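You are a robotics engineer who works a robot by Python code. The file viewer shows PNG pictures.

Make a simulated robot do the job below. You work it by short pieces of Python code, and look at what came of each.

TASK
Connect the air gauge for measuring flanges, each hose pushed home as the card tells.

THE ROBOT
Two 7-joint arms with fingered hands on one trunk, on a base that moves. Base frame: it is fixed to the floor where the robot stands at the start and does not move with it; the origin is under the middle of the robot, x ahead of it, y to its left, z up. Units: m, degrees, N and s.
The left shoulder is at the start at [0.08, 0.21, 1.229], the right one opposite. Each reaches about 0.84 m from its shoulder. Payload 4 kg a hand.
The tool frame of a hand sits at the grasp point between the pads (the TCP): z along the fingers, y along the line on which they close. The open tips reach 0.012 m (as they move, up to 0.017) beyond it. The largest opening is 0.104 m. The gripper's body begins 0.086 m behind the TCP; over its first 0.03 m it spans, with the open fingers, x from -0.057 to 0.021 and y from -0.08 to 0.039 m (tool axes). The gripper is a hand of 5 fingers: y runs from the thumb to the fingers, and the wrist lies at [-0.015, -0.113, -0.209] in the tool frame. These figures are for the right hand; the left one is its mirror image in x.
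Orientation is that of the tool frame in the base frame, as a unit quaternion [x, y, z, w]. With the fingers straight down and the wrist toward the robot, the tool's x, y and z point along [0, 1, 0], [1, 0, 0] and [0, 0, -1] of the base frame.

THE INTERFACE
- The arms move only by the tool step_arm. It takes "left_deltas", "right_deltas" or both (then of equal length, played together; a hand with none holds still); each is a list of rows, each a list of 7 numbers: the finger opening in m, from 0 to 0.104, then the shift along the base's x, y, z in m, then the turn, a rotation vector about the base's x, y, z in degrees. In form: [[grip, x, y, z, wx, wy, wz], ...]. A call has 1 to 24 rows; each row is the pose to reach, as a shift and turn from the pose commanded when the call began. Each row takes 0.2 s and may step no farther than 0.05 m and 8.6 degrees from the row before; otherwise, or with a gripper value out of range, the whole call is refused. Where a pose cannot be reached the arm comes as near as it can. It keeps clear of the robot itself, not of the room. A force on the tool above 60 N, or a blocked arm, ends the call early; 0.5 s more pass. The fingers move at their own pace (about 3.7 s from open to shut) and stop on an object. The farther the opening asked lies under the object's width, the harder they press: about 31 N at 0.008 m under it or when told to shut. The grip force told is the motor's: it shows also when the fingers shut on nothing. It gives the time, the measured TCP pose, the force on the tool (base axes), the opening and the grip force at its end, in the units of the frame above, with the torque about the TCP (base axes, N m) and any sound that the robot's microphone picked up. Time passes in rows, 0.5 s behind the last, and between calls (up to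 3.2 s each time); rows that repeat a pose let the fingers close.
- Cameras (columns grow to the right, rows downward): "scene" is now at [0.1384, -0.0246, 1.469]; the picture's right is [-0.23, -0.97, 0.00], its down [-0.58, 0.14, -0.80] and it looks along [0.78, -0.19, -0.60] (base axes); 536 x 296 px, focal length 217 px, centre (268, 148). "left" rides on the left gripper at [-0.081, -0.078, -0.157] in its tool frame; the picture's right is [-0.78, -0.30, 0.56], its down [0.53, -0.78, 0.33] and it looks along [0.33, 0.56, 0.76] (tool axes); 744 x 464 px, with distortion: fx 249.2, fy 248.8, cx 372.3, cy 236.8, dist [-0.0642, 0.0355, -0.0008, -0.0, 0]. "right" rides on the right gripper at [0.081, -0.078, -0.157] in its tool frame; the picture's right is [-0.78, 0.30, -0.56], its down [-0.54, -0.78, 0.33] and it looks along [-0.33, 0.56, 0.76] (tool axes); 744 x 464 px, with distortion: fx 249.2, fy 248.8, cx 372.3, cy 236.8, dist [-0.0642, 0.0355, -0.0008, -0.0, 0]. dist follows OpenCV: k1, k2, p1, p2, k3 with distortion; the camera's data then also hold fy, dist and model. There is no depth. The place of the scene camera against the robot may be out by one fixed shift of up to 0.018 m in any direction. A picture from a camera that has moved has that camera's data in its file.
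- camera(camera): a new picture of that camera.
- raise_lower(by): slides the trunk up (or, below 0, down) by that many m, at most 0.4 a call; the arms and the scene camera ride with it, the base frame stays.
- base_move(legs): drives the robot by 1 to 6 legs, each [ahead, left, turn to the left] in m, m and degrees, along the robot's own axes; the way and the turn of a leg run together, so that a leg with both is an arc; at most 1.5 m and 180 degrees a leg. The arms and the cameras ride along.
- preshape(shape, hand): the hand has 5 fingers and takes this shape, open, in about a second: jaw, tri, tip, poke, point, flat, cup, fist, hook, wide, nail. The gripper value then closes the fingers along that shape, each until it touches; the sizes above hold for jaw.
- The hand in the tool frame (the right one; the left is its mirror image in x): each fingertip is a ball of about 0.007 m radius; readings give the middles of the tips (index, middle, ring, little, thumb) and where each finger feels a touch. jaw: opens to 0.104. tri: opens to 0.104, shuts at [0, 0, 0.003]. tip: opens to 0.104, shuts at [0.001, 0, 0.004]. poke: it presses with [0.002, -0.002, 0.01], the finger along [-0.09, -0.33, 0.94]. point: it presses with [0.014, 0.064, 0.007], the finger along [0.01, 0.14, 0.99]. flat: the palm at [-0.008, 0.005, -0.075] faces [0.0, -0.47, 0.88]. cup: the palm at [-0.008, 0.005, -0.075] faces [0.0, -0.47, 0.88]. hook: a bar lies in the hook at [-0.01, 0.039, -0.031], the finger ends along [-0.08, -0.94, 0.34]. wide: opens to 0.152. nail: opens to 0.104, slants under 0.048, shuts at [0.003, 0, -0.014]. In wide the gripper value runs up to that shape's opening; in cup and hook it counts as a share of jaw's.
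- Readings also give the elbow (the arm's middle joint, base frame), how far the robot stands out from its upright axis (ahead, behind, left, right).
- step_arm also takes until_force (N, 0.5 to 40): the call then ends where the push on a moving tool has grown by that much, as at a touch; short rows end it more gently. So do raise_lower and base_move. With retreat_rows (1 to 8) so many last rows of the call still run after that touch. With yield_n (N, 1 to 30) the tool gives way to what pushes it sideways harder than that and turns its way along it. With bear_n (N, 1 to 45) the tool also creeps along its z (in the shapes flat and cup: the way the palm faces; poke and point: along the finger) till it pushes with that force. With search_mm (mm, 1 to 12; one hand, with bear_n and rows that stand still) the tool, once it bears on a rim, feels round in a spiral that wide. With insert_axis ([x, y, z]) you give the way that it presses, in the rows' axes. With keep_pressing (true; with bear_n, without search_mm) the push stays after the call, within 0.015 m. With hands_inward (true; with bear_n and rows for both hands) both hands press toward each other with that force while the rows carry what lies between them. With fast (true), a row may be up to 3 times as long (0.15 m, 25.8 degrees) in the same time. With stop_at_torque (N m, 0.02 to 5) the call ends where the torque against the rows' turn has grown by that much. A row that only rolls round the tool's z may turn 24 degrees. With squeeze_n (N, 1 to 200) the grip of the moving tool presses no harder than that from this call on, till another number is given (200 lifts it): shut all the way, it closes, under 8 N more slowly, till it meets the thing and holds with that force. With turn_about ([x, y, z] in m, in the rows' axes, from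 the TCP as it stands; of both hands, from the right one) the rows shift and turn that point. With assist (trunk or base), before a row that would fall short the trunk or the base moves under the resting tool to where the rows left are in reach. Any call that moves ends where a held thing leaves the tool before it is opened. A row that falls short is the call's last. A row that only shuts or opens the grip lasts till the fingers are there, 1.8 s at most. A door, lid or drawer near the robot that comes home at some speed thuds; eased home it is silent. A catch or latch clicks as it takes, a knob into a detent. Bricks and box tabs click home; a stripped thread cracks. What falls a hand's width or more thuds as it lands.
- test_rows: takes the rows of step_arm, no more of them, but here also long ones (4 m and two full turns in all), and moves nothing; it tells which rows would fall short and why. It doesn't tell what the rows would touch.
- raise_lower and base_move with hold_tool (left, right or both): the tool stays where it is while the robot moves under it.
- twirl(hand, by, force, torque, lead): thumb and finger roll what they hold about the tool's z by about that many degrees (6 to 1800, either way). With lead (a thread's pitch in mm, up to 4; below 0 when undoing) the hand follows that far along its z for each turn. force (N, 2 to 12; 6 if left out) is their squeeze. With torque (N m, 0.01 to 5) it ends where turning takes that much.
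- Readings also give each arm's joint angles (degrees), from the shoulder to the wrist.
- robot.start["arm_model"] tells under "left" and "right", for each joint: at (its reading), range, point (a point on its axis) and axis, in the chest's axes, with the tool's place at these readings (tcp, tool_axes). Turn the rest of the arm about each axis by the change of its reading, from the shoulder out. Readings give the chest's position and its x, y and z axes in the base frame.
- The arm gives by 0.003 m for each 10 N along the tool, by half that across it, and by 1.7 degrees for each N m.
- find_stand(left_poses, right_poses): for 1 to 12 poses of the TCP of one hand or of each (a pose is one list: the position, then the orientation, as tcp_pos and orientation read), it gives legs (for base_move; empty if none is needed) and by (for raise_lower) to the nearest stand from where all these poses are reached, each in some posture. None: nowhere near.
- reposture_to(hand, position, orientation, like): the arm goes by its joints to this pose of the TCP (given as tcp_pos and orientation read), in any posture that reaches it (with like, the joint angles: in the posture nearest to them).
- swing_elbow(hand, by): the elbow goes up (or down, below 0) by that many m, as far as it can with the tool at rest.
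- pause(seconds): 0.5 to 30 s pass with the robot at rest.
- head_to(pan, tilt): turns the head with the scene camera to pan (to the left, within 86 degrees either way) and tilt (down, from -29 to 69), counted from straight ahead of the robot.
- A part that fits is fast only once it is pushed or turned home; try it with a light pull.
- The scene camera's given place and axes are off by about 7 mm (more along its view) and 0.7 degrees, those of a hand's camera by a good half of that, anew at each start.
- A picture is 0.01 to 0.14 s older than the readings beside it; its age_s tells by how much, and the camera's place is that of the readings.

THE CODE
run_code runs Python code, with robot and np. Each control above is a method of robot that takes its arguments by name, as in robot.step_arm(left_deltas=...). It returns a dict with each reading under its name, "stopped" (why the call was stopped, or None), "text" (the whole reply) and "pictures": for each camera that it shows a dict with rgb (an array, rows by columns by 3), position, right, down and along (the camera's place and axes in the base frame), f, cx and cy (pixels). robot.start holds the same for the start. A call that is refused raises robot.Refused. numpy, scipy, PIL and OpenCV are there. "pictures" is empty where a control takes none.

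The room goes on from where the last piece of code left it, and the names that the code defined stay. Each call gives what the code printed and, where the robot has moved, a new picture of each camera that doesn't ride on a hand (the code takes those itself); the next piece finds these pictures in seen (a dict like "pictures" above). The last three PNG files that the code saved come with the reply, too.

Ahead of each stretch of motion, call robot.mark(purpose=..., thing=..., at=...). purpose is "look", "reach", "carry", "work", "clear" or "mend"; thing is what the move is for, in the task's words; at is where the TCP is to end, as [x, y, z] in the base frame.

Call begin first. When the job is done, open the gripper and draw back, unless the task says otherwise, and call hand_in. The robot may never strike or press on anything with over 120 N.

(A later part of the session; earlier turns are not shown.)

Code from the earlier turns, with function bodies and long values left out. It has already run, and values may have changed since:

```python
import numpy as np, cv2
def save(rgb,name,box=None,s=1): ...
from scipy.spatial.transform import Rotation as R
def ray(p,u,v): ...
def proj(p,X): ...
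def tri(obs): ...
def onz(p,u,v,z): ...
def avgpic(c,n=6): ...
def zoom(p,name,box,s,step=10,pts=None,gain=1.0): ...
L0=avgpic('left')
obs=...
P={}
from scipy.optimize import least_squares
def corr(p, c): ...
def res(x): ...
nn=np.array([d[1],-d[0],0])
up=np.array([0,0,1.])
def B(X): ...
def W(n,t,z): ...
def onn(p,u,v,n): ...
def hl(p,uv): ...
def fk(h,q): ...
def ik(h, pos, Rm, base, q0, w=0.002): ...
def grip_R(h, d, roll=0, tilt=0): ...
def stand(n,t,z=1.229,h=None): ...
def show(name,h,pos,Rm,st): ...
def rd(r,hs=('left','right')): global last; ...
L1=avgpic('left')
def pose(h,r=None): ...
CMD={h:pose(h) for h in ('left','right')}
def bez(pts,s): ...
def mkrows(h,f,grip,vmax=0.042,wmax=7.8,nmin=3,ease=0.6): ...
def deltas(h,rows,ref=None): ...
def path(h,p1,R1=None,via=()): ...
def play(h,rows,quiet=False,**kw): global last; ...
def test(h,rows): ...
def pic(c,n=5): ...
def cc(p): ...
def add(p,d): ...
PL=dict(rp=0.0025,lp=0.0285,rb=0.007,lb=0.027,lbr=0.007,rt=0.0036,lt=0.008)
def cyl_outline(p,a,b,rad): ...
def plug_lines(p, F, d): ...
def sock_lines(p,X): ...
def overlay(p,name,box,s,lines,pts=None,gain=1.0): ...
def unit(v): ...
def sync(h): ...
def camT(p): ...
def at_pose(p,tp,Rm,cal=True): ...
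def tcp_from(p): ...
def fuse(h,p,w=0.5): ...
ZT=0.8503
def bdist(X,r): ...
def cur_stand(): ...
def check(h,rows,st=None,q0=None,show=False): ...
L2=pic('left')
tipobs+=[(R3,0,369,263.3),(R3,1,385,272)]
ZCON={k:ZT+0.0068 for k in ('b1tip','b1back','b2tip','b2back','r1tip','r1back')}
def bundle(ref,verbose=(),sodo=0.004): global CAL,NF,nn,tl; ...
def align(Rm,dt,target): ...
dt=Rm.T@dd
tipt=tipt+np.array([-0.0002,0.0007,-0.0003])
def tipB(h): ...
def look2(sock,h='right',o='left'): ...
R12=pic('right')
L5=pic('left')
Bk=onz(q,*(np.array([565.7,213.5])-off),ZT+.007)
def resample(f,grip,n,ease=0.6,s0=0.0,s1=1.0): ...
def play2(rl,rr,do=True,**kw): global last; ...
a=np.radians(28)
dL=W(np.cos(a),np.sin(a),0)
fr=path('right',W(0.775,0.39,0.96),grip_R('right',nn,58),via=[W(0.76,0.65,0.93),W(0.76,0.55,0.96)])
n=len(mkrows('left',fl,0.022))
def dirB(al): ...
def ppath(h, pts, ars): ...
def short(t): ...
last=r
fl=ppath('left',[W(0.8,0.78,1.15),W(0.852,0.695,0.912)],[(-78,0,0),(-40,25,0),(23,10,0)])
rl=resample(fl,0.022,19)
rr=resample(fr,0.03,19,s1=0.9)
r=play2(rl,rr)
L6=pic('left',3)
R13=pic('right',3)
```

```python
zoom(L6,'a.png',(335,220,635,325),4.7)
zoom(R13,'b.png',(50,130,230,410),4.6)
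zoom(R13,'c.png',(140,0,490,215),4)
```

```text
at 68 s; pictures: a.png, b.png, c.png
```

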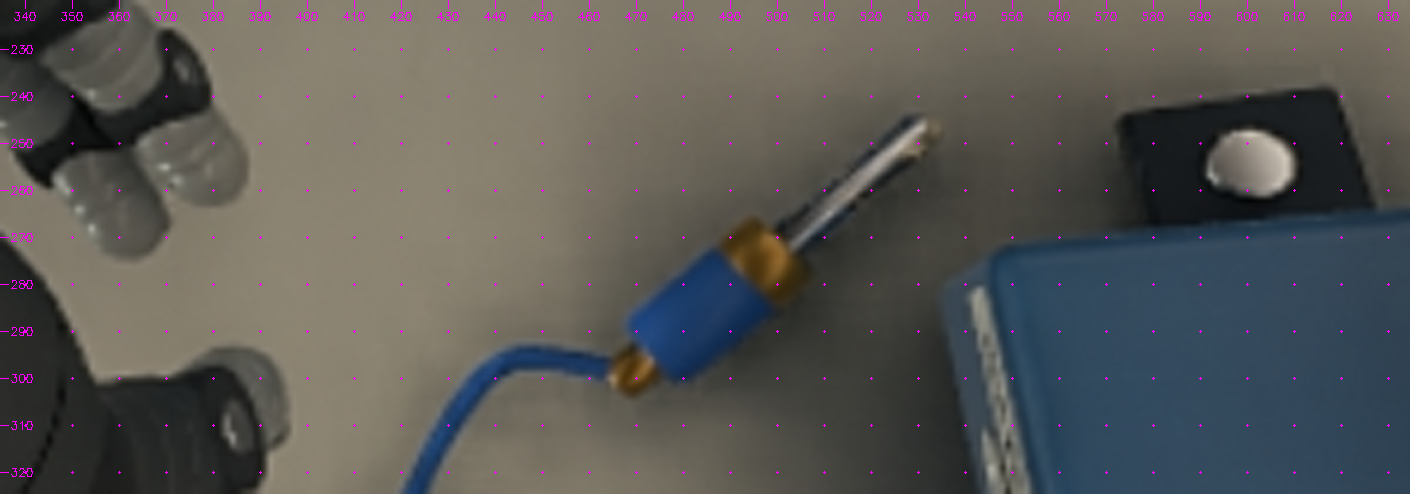

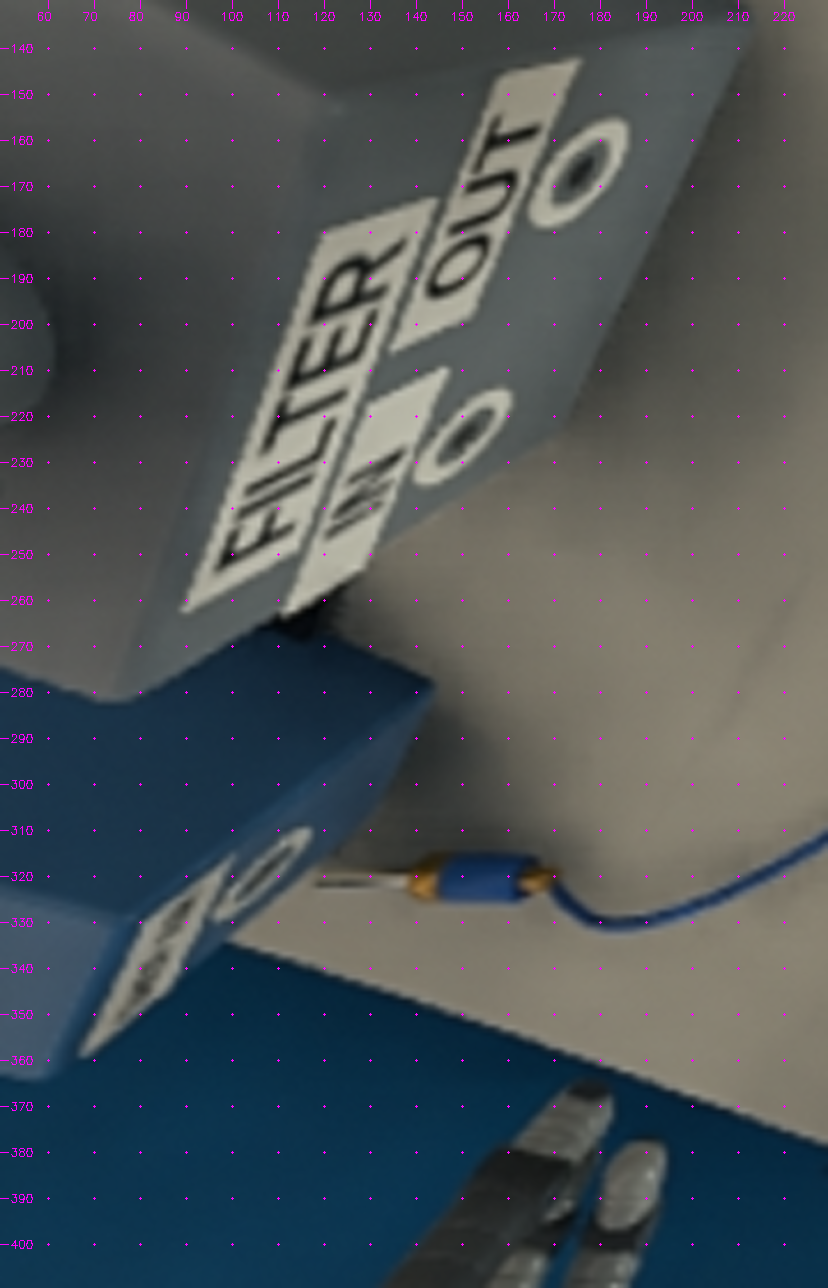

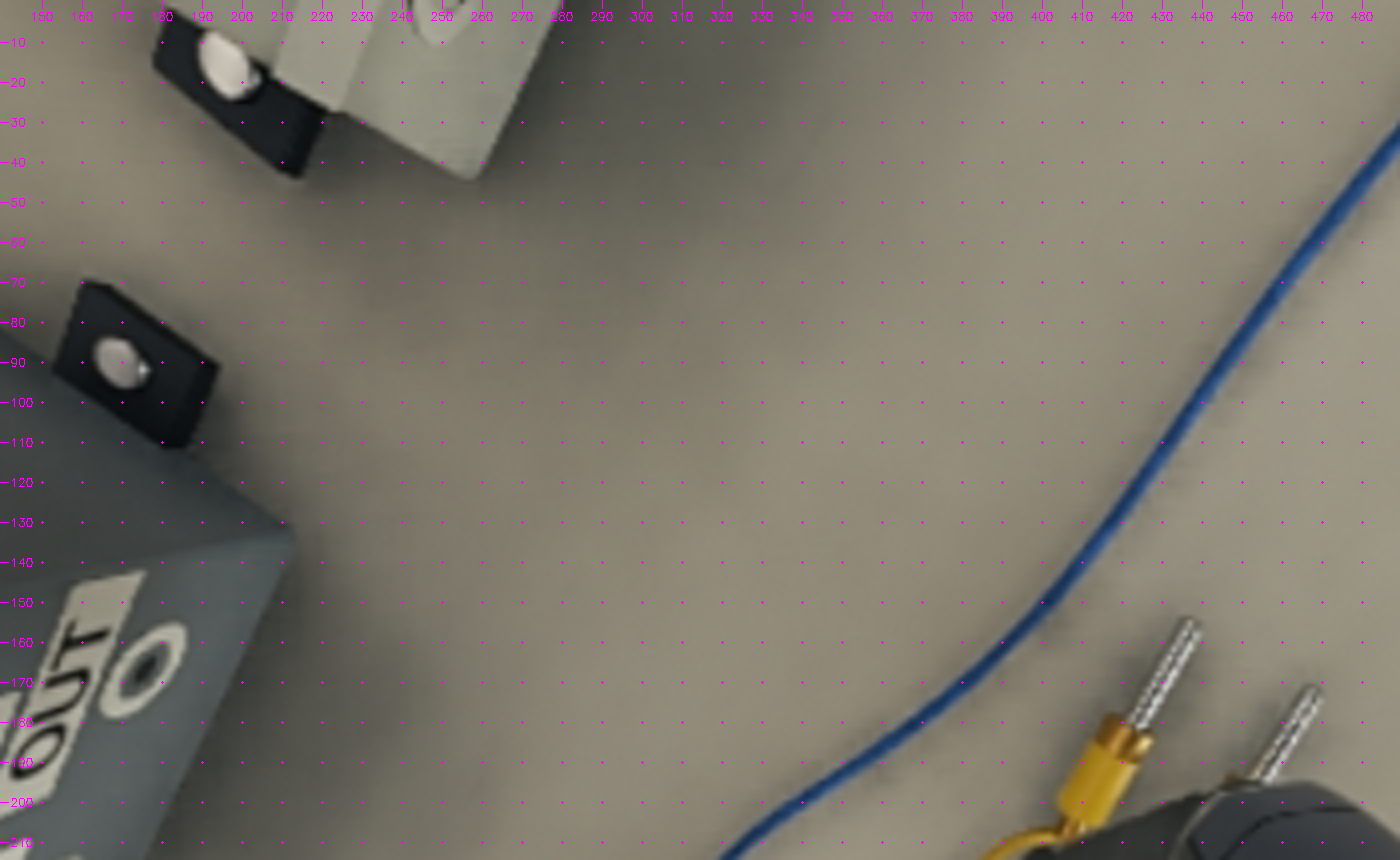

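```python
zoom(L6,'a.png',(450,230,560,315),12)
zoom(R13,'b.png',(80,295,205,400),11)
```

```text
at 68 s; pictures: a.png, b.png
```

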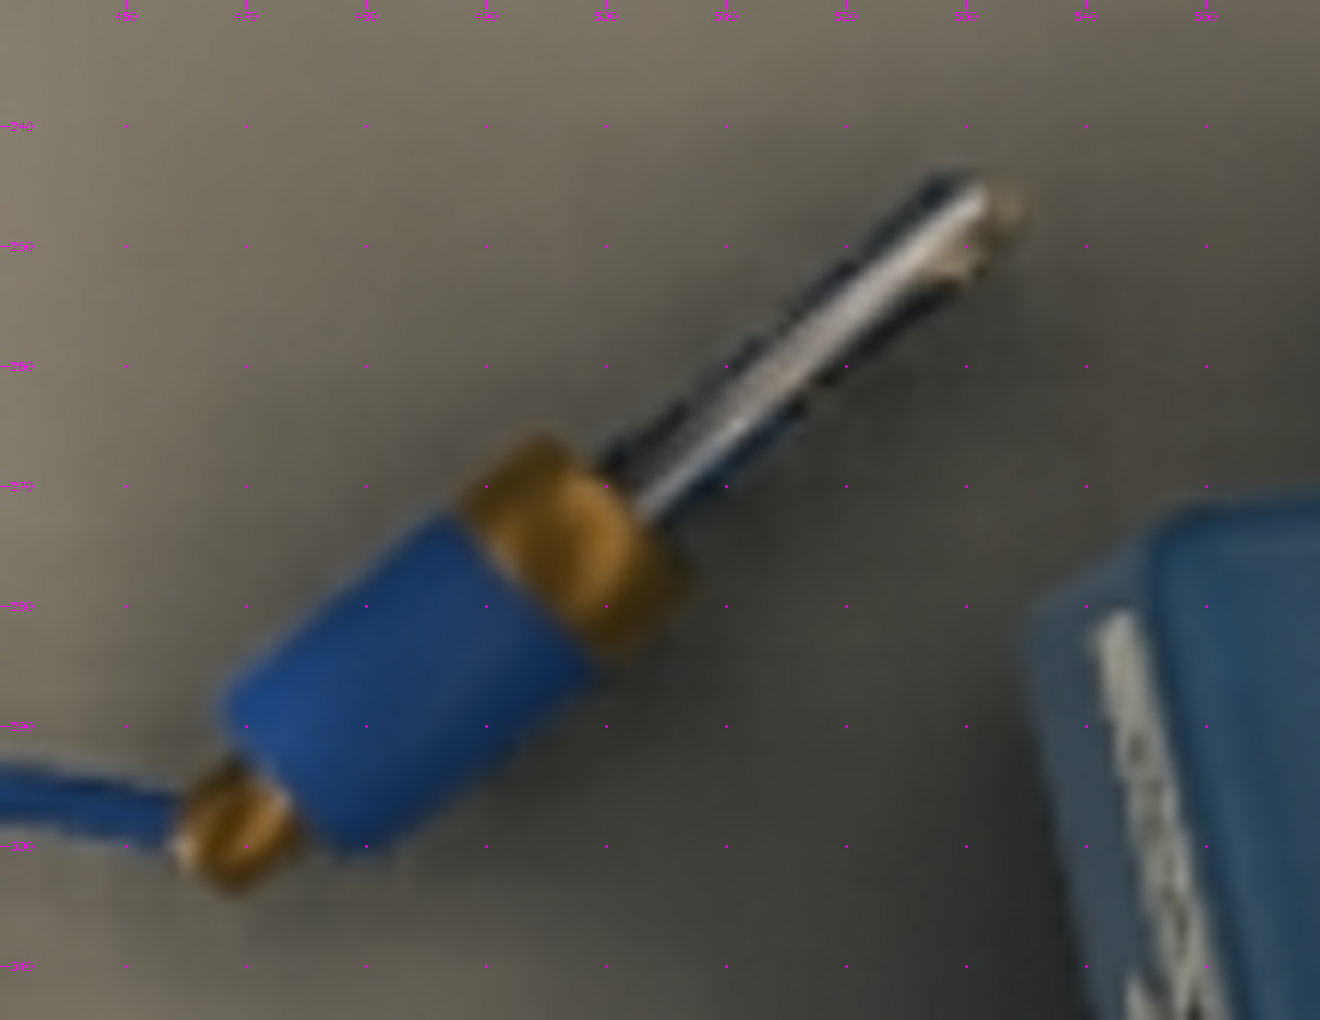

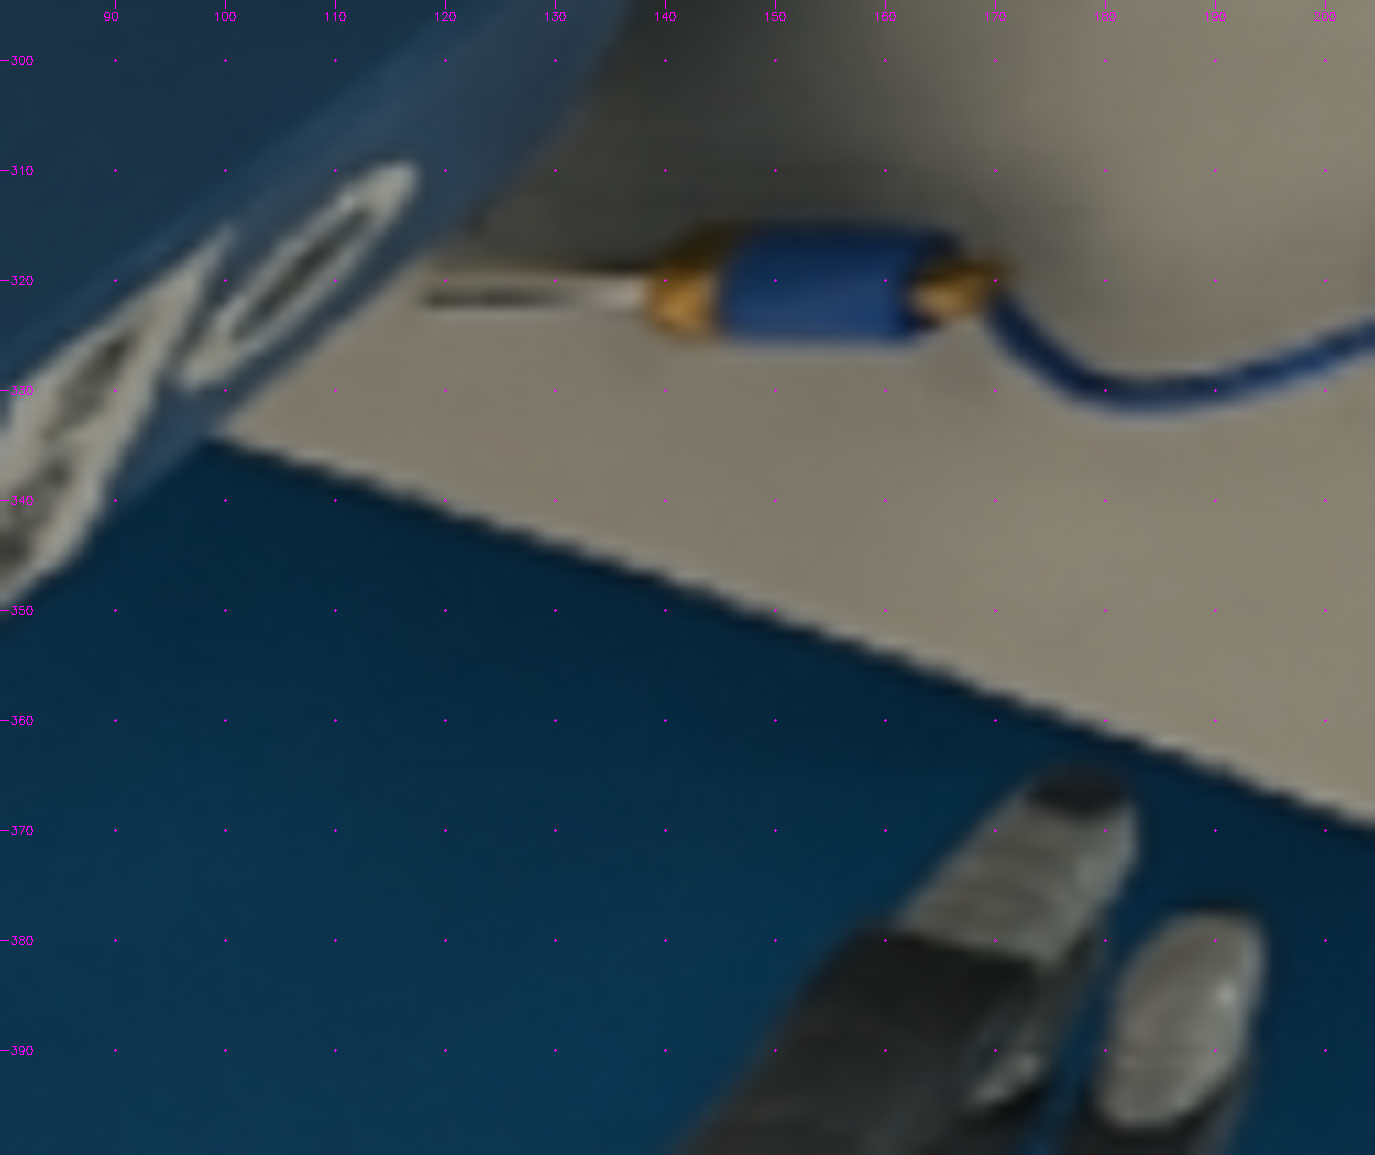

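```python
add(L6,dict(sL=(601,254.4),f1tip=(533.5,245.3),f1back=(466.5,301)))
add(L1,dict(sL=(524.6,168.3)));add(L2,dict(sL=(525.9,176.7)))
add(L5,dict(sL=(536.4,186.8),shop=(566,184.9),f1tip=(537.3,201.7),f1back=(565.7,213.5)))
add(R13,dict(f1back=(168,320.7),shop=(106.6,319.6),fin=(150.3,224.6),fout=(175.6,167.1),fR=(169,90.2),cL=(195.6,15.6),y1tip=(438,154.5),y2tip=(468.7,171.3)))
obs['cL']=[o for o in obs['cL'] if o[0] is not L0]
tipobs+=[(L6,0,379.5,255.7),(L6,1,362.5,267)]
ZCON.update(f1tip=ZT+0.0068,f1back=ZT+0.0068)
bundle(2,('f1tip','f1back','sL','sR','fR','colcorner','y1tip','y2tip'),sodo=0.002)
q=L6['fit'];A=onz(q,533.5,245.3,ZT+.007);Bk=onz(q,466.5,301,ZT+.007);d=unit(A-Bk);print(B(A),B(Bk),np.linalg.norm(A-Bk),B(d))
PL.update(rp=0.00275,lp=0.030)
F=Bk+d*(PL['lb']+PL['lt'])
overlay(L6,'a.png',(450,230,560,315),12,plug_lines(q,F,d))
overlay(R13,'b.png',(80,295,205,400),11,plug_lines(R13['fit'],F,d)+sock_lines(R13['fit'],P['shop']),pts=proj(R13['fit'],[CMD['left'][0]+CMD['left'][1]@np.array(t) for t in last['left_fingertips']]))
```

```text
tip 0 [-0.6 -0. ]; tip 1 [0.5 1. ]; tip 0 [-0.  -1.2]; tip 1 [ 1.6 -0. ]; tip 0 [ 0.5 -0.5]; tip 1 [-1.  -0.5]; 
cost 54.087625671707215 normal -12.284824736611688
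scene [ 12.7 -16.2   9.3] [ 0.4  -0.65 -0.03] sd [1.8 3.1 1.4]
left [0.4 3.1 8.6] [-0.1  -0.04 -0.14] sd [0.8 0.9 1.5]
right [-2.6 -2.1 -3.5] [ 0.13 -0.08 -0.12] sd [0.6 0.5 0.9]
odo [[-0.7037 -0.3127 -0.0153]
 [ 0.1136  0.0617  0.0176]
 [ 0.0001  0.      0.    ]]
shop [1.07   0.4383 0.8957] [0.9522 0.6559 0.8957] [0.8 0.8 0.7]
fin [1.0367 0.2859 0.8958] [0.9521 0.4999 0.8958] [0.7 0.7 0.7]
fout [1.0223 0.2193 0.8958] [0.9523 0.4318 0.8958] [0.7 0.7 0.7]
cin [0.9919 0.0806 0.8957] [0.952  0.2898 0.8957] [0.8 0.8 0.7]
cout [0.9776 0.0142 0.8957] [0.9521 0.2219 0.8957] [0.8 0.8 0.7]
p1 [ 0.9423 -0.1482  0.8957] [0.9522 0.0557 0.8957] [1.  0.8 0.7]
p2 [ 0.9125 -0.2847  0.8957] [ 0.9522 -0.0841  0.8957] [1.2 1.1 0.8]
p3 [ 0.8827 -0.4216  0.8957] [ 0.9522 -0.2241  0.8957] [1.4 1.2 0.8]
y1tip [0.8149 0.1131 0.8575] [0.7722 0.2839 0.8575] [0.9 0.8 1.3]
y2tip [0.7761 0.1125 0.8571] [0.7344 0.2751 0.8571] [0.9 0.8 1.3]
colcorner [ 0.9728 -0.0131  0.8531] [0.9533 0.1942 0.8531] [1.1 0.8 1. ]
sR [1.1003 0.3867 0.8606] [0.9929 0.6119 0.8606] [1.  0.9 1.6]
fR [1.0546 0.1721 0.8593] [0.9938 0.3925 0.8593] [1.2 0.8 1.6]
sL [1.1208 0.4724 0.8584] [0.9946 0.7001 0.8584] [1.4 0.8 3. ]
f1tip [1.0877 0.4924 0.8571] [0.958  0.7126 0.8571] [1.  0.9 1.4]
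f1back [1.0273 0.4674 0.8582] [0.9043 0.6753 0.8582] [0.8 0.8 0.9]
[0.958  0.7126 0.8573] [0.9039 0.6751 0.8573] 0.06581530933914057 [0.8222 0.5692 0.    ]
at 68 s; pictures: a.png, b.png
```

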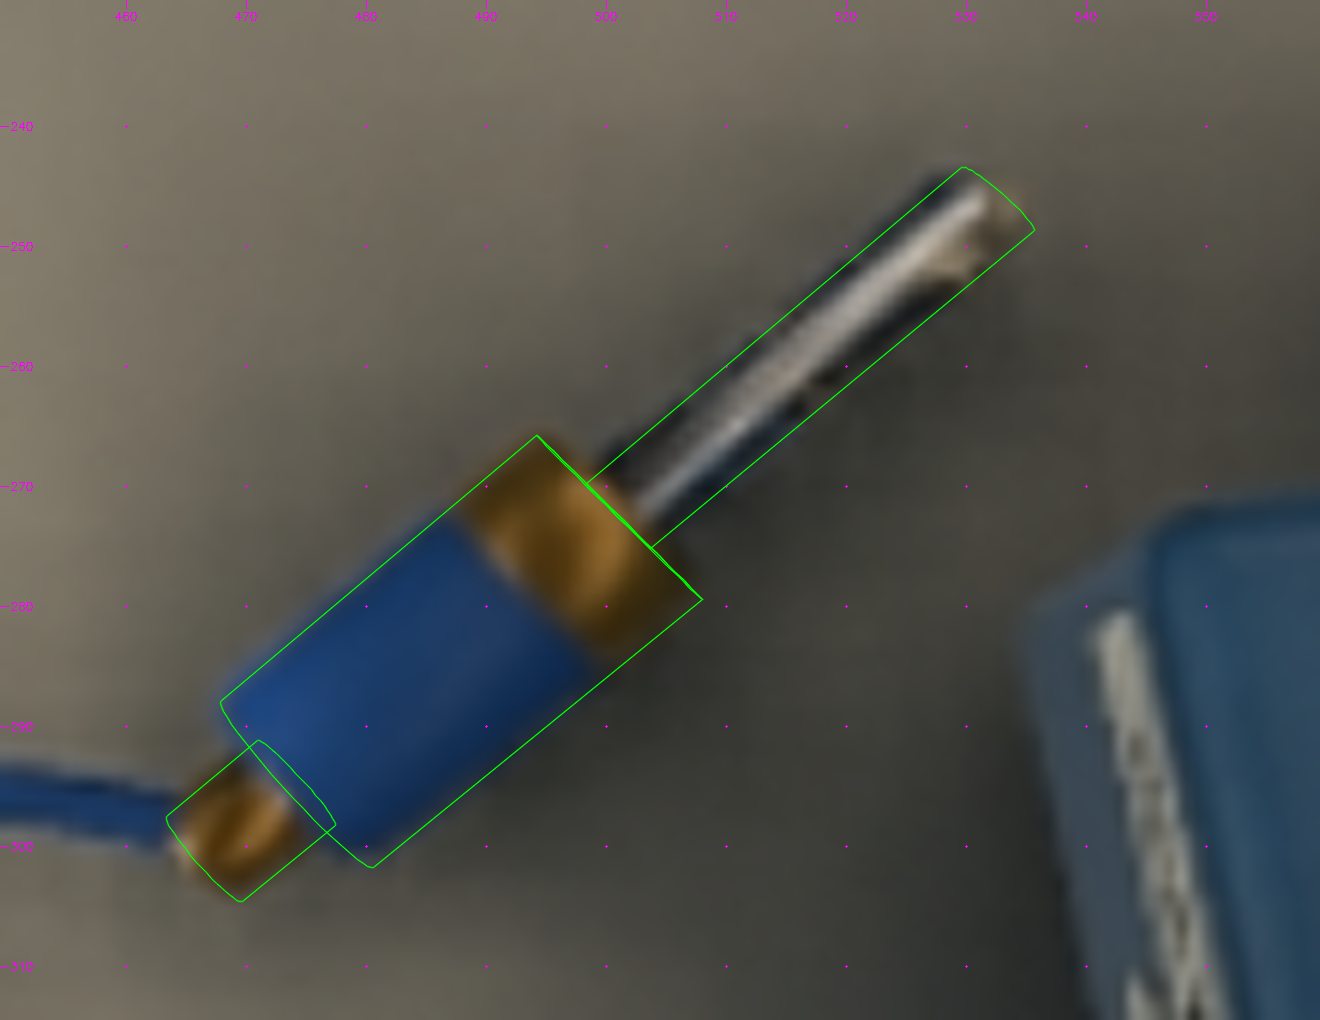

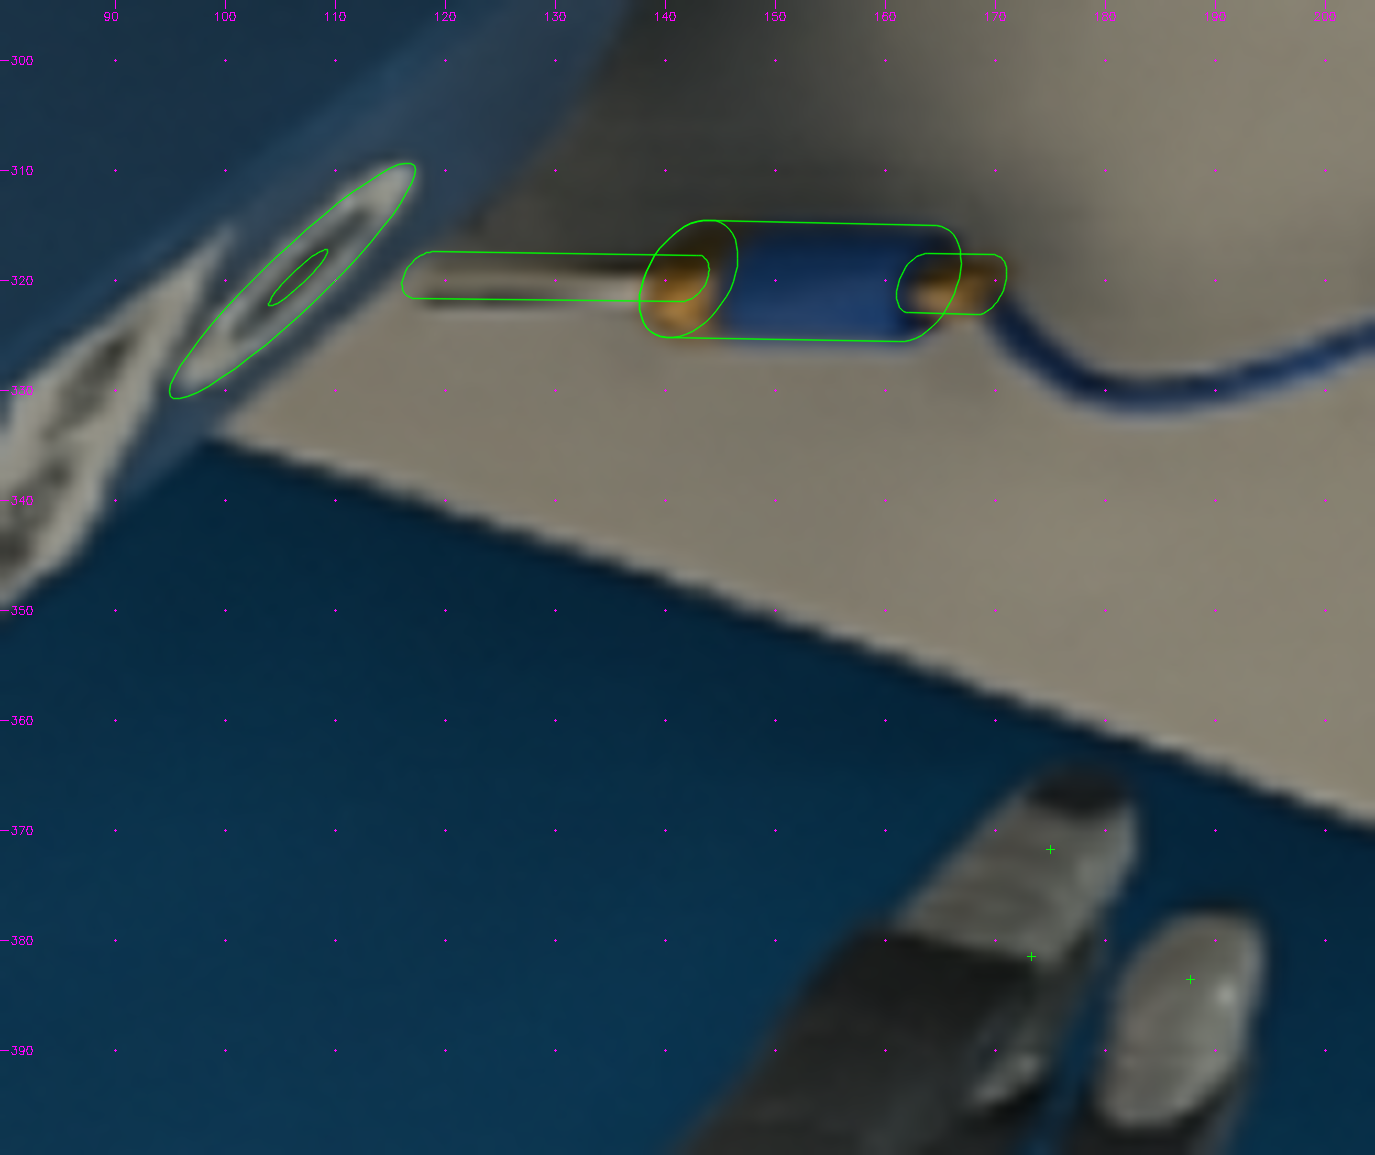

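```python
ZT=0.851
GX=0.0165
G=F-d*GX;Rg=grip_R('left',dirB(29),2.5);G=G+Rg[:,1]*0.0015
dg=dirB(29)
pa=G-dg*0.008;pa[2]=0.882
r=play('left',mkrows('left',path('left',pa,Rg,via=[pa-dg*0.02+up*0.02]),0.022,nmin=6),quiet=True)
rows=mkrows('left',path('left',np.array([G[0],G[1],0.857]),Rg,via=[[G[0],G[1],0.878],[G[0],G[1],0.872]]),0.022,nmin=9,ease=0)
r=play('left',rows,until_force=2.5)
L7=pic('left',2);R14=pic('right',2)
for p in (L7,R14):p['st']=2
q=fuse('left',L7,1.0)
overlay(L7,'a.png',(324,215,474,330),9,plug_lines(q,F,d))
overlay(R14,'b.png',(50,280,205,420),8,[],gain=1.5)
print(B(G),B(CMD['left'][0]))
```

```text
bench tcp [0.9089 0.6812 0.8816] err to cmd [-2.8602 -1.3214 -0.4   ] [0.2894 0.064  0.0805] F bench [-0.3357  0.1316  0.4   ]
stopped: stopped in row 9 (left hand): the force on the tool changed by as much as was asked; the commanded pose now lies on the row's line, as far along as the tool got
time: 72.1
left_tcp_pos: [1.0423, 0.4758, 0.8624]
left_orientation: [-0.146, 0.989, -0.019, 0.003]
left_force: [-0.2, -0.2, 0.7]
left_torque: [0.0, -0.04, 0.0]
left_opening: 0.0226
left_gripper_force: 0.1
left_shape: tri
left_fingertips: [[-0.0095, 0.018, 0.0043], [0.0086, 0.0181, 0.0037], [0.025, -0.007, -0.0562], [0.038, -0.0072, -0.0603], [-0.0001, -0.0193, 0.0031]]
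left_joint angles: [5.9, 72.6, -102.2, 45.8, 68.7, -99.7, 151.9]
left_elbow: [0.8642, 0.5788, 1.1818]
left joints allow a turn about the tool's z of: [260.0, -50.0]
trunk travel left (down, up): [-0.643, 0.197]
robot x, y, heading: [0.4973, 0.3236, -0.7]
stands out: [0.615, 0.27, 0.33, 0.339]
chest position: [0.4995, 0.3218, 1.2676]
chest axes: [[0.9999, -0.012, -0.0026], [0.012, 0.9999, 0.0002], [0.0026, -0.0003, 1.0]]
head pan, tilt: [-13.4, 36.6]
stopped in row 9 (left hand): the force on the tool changed by as much as was asked; the commanded pose now lies on the row's line, as far along as the tool got
bench tcp [0.9172 0.6867 0.8624] err to cmd [0. 0. 0.] [0. 0. 0.] F bench [-0.1529 -0.238   0.7   ]
[0.9184 0.687  0.8572] [0.9171 0.6859 0.8622]
at 72 s; pictures: scene, a.png, b.png
```

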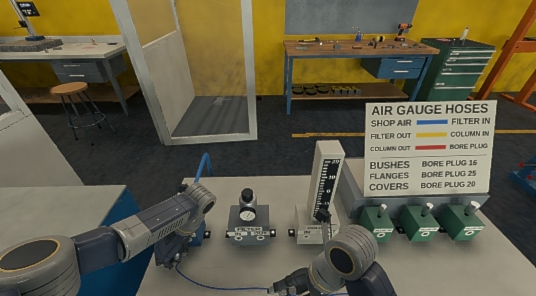

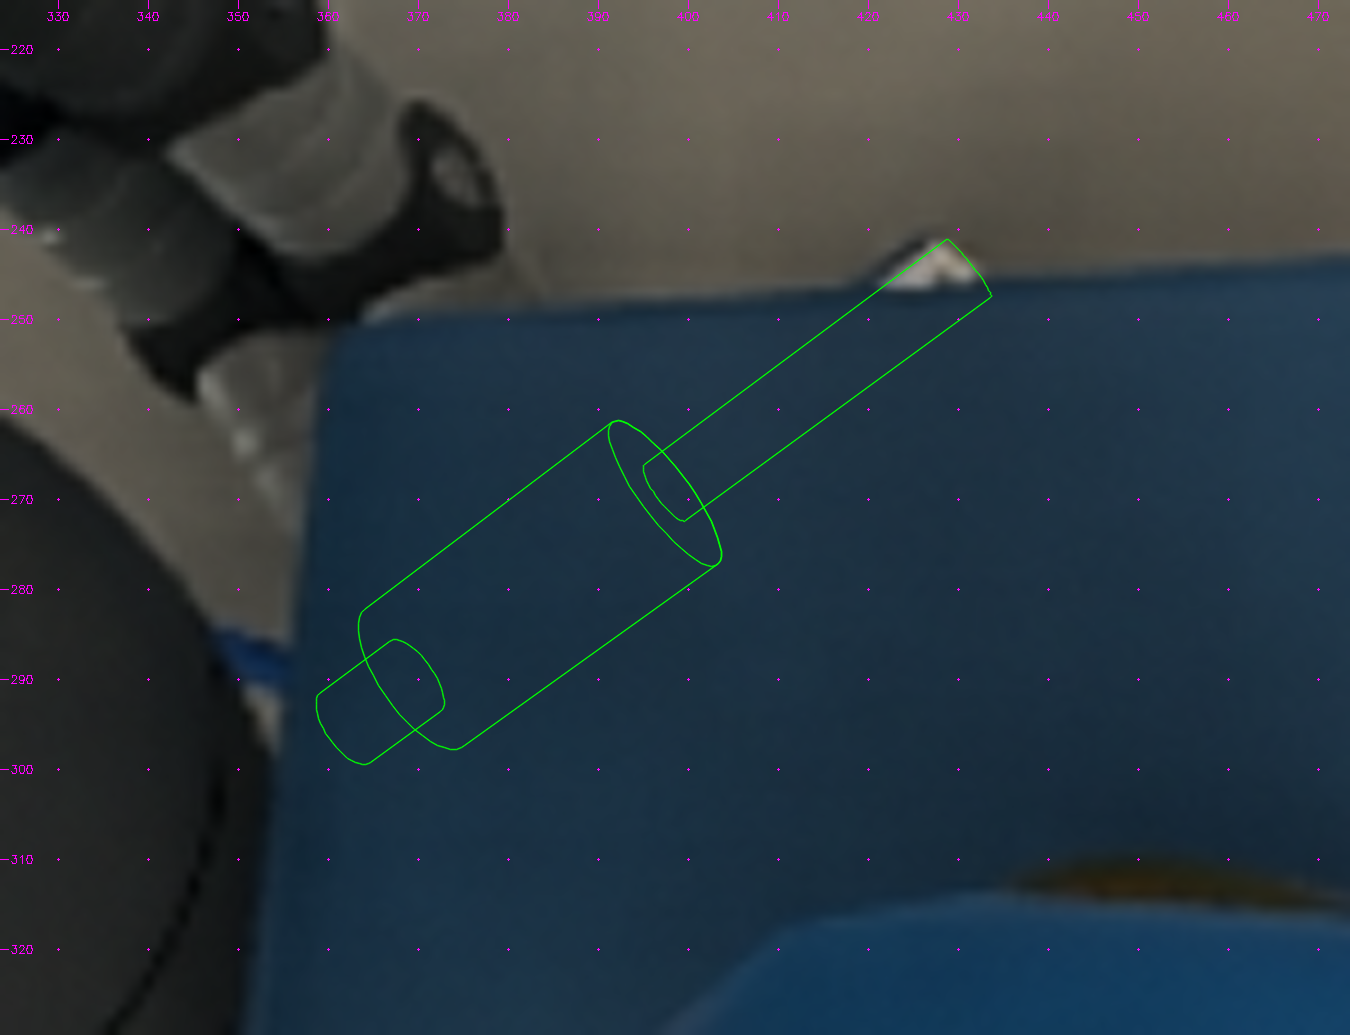

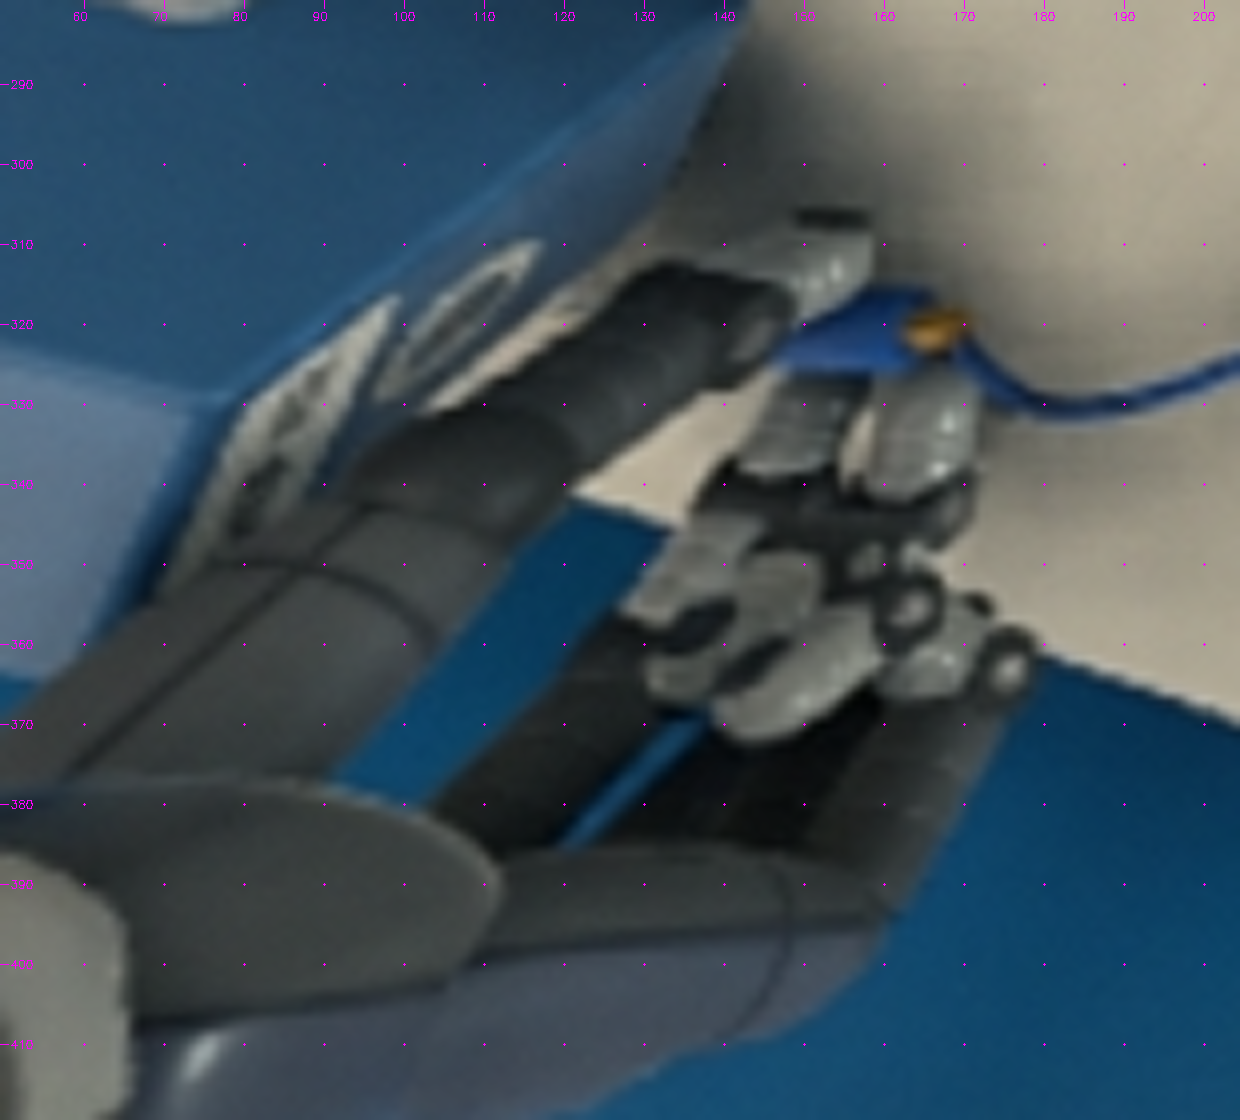

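```python
pg=CMD['left'][0]+dg*0.0012
r=play('left',[(0.0,pg,Rg)]*4,squeeze_n=12,bear_n=3)
def held(h):
    t=last.get(h+'_touch');return t is not None and t[4] is not None and t[0] is not None and last[h+'_opening']>0.003
if held('left'):
    Ri=grip_R('left',nn,42)
    p0=CMD['left'][0];p1=P['shop']-0.105*nn-Ri@[0,0,0.0045]
    robot.mark(purpose='carry',thing='blue hose, first end, to SHOP AIR',at=[float(v) for v in p1])
    f=ppath('left',[p0+up*0.03-dg*0.01,W(0.86,0.675,0.9),p1],[(29,2.5,0),(29,2.5,0),(12,25,0),(0,42,0)])
    rows=mkrows('left',f,0.0,vmax=0.02);check('left',rows)
    r=play('left',rows)
    L8=pic('left',2);R15=pic('right',2)
    for p in (L8,R15):p['st']=2
    q=fuse('left',L8,0.8)
    overlay(L8,'a.png',(335,175,545,325),6.5,[],gain=1.3)
    overlay(R15,'b.png',(85,295,215,385),10.5,[],gain=1.5)
```

```text
stopped: None
time: 73.4
left_tcp_pos: [1.0406, 0.4745, 0.8623]
left_orientation: [-0.147, 0.989, -0.021, 0.004]
left_force: [-0.5, -0.7, 2.5]
left_mean force: [-0.54, 0.02, 1.06]
left_torque: [-0.03, 0.01, 0.0]
left_opening: 0.0101
left_gripper_force: 11.8
left_shape: tri
left_fingertips: [[-0.0094, 0.0108, 0.0038], [0.008, 0.0112, 0.0048], [0.025, -0.0068, -0.0591], [0.0357, -0.0075, -0.065], [-0.0001, -0.0133, 0.0032]]
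left_touch: [[-0.0086, 0.0066, 0.0064], [0.0084, 0.0064, 0.0049], -, -, [0.0003, -0.0079, 0.004]]
left_joint angles: [5.7, 72.5, -102.2, 45.3, 68.7, -99.6, 151.6]
left_elbow: [0.8633, 0.5783, 1.1817]
left joints allow a turn about the tool's z of: [260.0, -50.0]
trunk travel left (down, up): [-0.643, 0.197]
robot x, y, heading: [0.4973, 0.3236, -0.7]
stands out: [0.616, 0.27, 0.329, 0.339]
chest position: [0.499, 0.3216, 1.2677]
chest axes: [[0.9999, -0.012, -0.0022], [0.012, 0.9999, 0.0003], [0.0022, -0.0004, 1.0]]
head pan, tilt: [-13.4, 36.6]
bench tcp [0.9158 0.685  0.8623] err to cmd [0. 0. 0.] [0. 0. 0.] F bench [-0.3396 -0.7904  2.5   ]
{'cam': (np.float64(0.018), 'pipe', 0), 'wrist': (np.float64(0.022), 'pipe', 0), 'w6': (np.float64(0.032), 'reg', 0), 'fore': (np.float64(0.111), 'cab', 10), 'elbow': (np.float64(0.098), 'cab', 10), 'palm': (np.float64(0.023), 'pipe', 0), 'knuckle': (np.float64(0.035), 'shop', 0)} q [ 45.  70. -98.  86.  75. -79. 122.] 0.0
stopped: None
time: 76.8
left_tcp_pos: [0.969, 0.4638, 0.8985]
left_orientation: [0.099, 0.927, -0.36, -0.036]
left_force: [0.0, 0.2, 0.4]
left_torque: [0.01, -0.04, -0.02]
left_opening: 0.01
left_gripper_force: 12.1
left_shape: tri
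left_fingertips: [[-0.008, 0.0111, 0.0038], [0.008, 0.0112, 0.0048], [0.025, -0.0052, -0.0647], [0.0369, -0.0048, -0.0712], [-0.0001, -0.0133, 0.0032]]
left_touch: [[-0.0083, 0.008, 0.0053], [0.0094, 0.0058, 0.005], -, -, [0.0001, -0.0067, 0.0048]]
left_joint angles: [45.6, 70.3, -98.1, 87.0, 74.8, -78.2, 122.1]
left_elbow: [0.7646, 0.7458, 1.1695]
left joints allow a turn about the tool's z of: [70.0, -100.0]
trunk travel left (down, up): [-0.643, 0.197]
robot x, y, heading: [0.4973, 0.3236, -0.7]
stands out: [0.517, 0.27, 0.496, 0.339]
chest position: [0.4989, 0.3225, 1.2675]
chest axes: [[0.9999, -0.012, -0.0021], [0.012, 0.9999, -0.0003], [0.0021, 0.0003, 1.0]]
head pan, tilt: [-13.4, 36.6]
bench tcp [0.8481 0.6594 0.8985] err to cmd [ 0.9963  0.196  -0.5733] [-0.4652 -0.1654  0.193 ] F bench [-0.0426  0.1954  0.4   ]
at 77 s; pictures: scene, a.png, b.png
```

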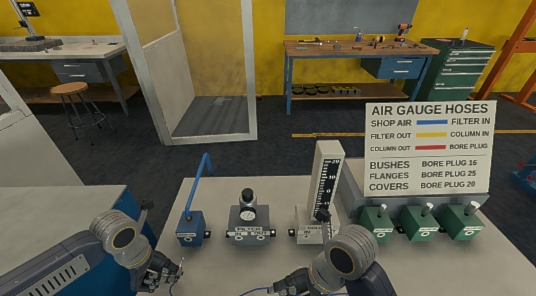

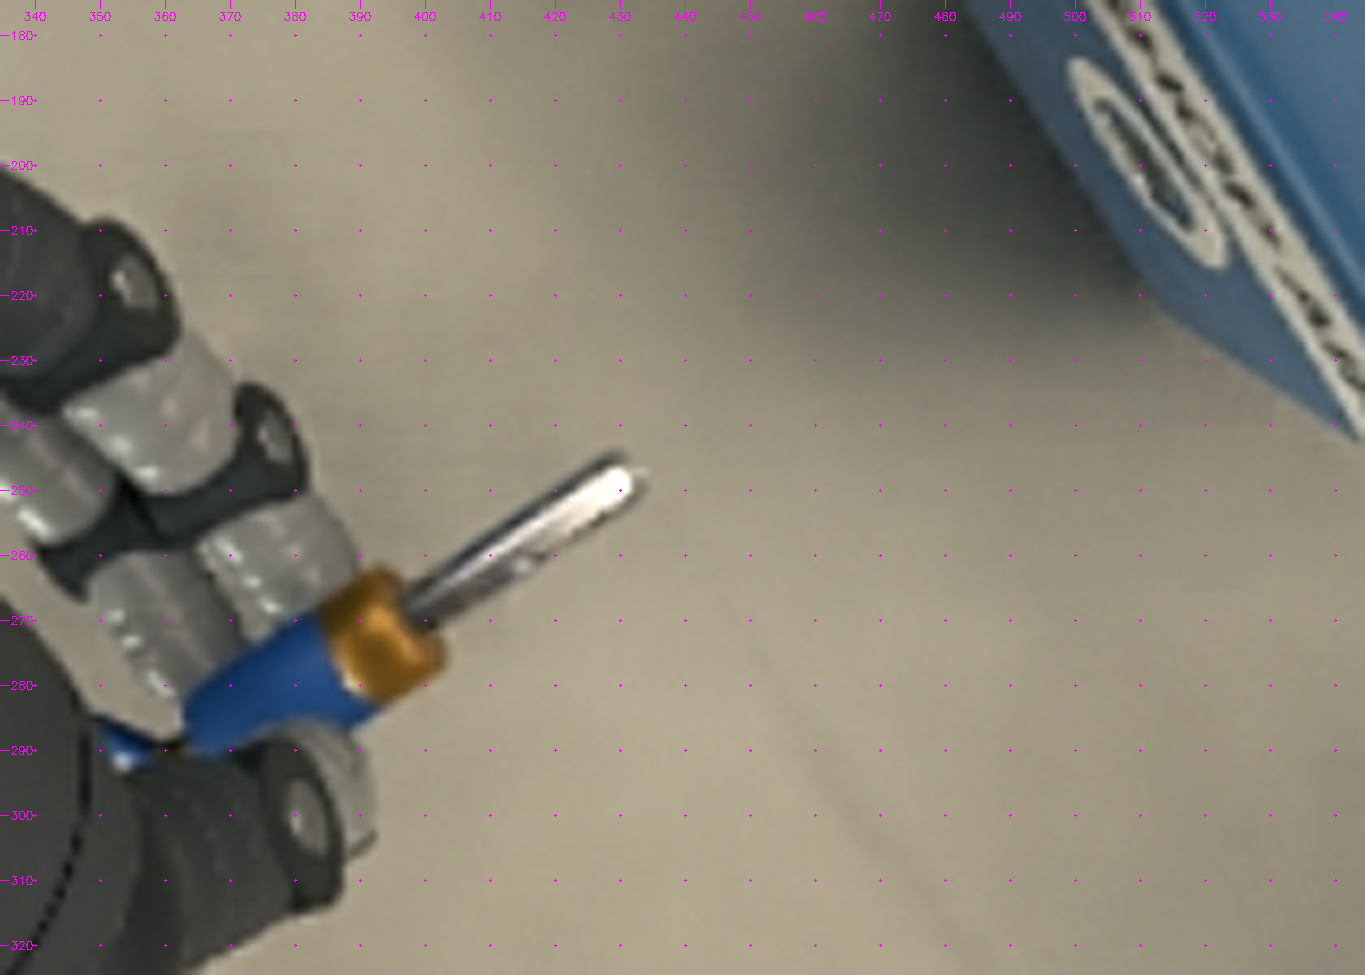

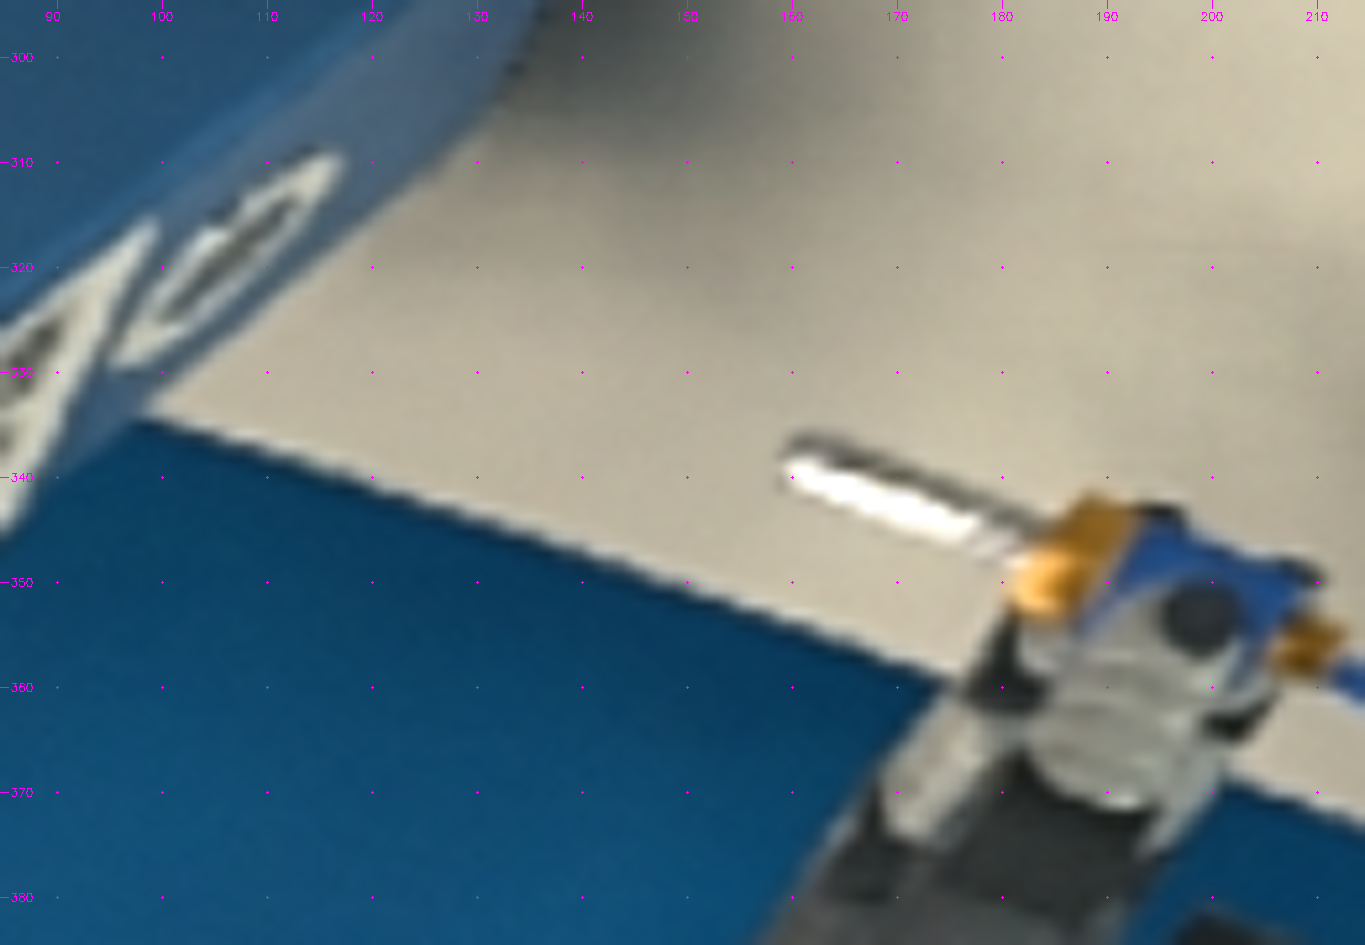

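```python
def snap(q,X,uv):
    o,d_=ray(q,*uv);e=(X-o)-d_*((X-o)@d_);q=dict(q);q['position']=o+e;return q,e
def fitplug(h,views,sock,prior=True):
    # views: list of (camera, socket uv or None, {s along axis from the front face: uv}); the first is the holding hand's
    global dt,tipt
    tp,Rm=CMD[h];sg=1 if h=='right' else -1;vs=[]
    for i,(q,suv,pts) in enumerate(views):
        if suv is not None:
            q,e=snap(q,P[sock],suv);print('cam shift',B(e)*1000)
            if i==0:tp=tp+e
        vs.append((q,pts))
    def mk(x):return tp+Rm@x[:3],Rm@unit([sg,x[3],x[4]])
    def f(x):
        F,d=mk(x);r=[]
        for q,pts in vs:
            for s_,uv in pts.items():r+=list((proj(q,F+d*s_)[0]-uv)/0.4)
        c=x[:3]-unit([sg,x[3],x[4]])*abs(x[0])
        r+=[(c[1]+0.0008)/0.001,(c[2]-0.005)/0.001,x[3]/0.1,x[4]/0.05]
        return np.array(r)
    s=least_squares(f,[sg*0.017,0,0.005,0,0],x_scale=[.001]*3+[.02]*2);F,d=mk(s.x)
    dt=Rm.T@d;tipt=Rm.T@(F+d*PL['lp']-tp);CMD[h]=(tp,Rm)
    print('res',s.fun.round(1));print('tool F',s.x[:3],'dir',dt,'tip',tipt,'| tip-socket',B(F+d*PL['lp']-P[sock]),'dir bench',B(d))
    return [q for q,_ in vs],F,d
qs,F,d=fitplug('left',[(at_pose(L8,*CMD['left']),(511.3,199.6),{0.030:(433.6,246.5),0:(398.3,269.7)}),
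    (R13['fit'],(106.2,319.4),{0.030:(158.8,338),-0.035:(210.3,356.6)})],'shop')
overlay(L8,'a.png',(335,175,545,325),6.5,plug_lines(qs[0],F,d)+sock_lines(qs[0],P['shop']),gain=1.3)
overlay(R15,'b.png',(85,295,215,385),10.5,plug_lines(qs[1],F,d)+sock_lines(qs[1],P['shop']),gain=1.2)
```

```text
cam shift [-0.6946 -0.7107  0.0836]
cam shift [-0.4667  0.152   0.0559]
res [ 0.3 -0.1  0.6 -0.5 -0.3  0.   1.9  1.3 -0.1 -0.3  0.3 -0.3]
tool F [-0.019  -0.0003  0.0045] dir [-0.9994  0.0314 -0.0127] tip [-0.0489  0.0006  0.0041] | tip-socket [-0.0554  0.0003 -0.    ] dir bench [ 0.9994  0.0343 -0.0082]
at 77 s; pictures: a.png, b.png
```

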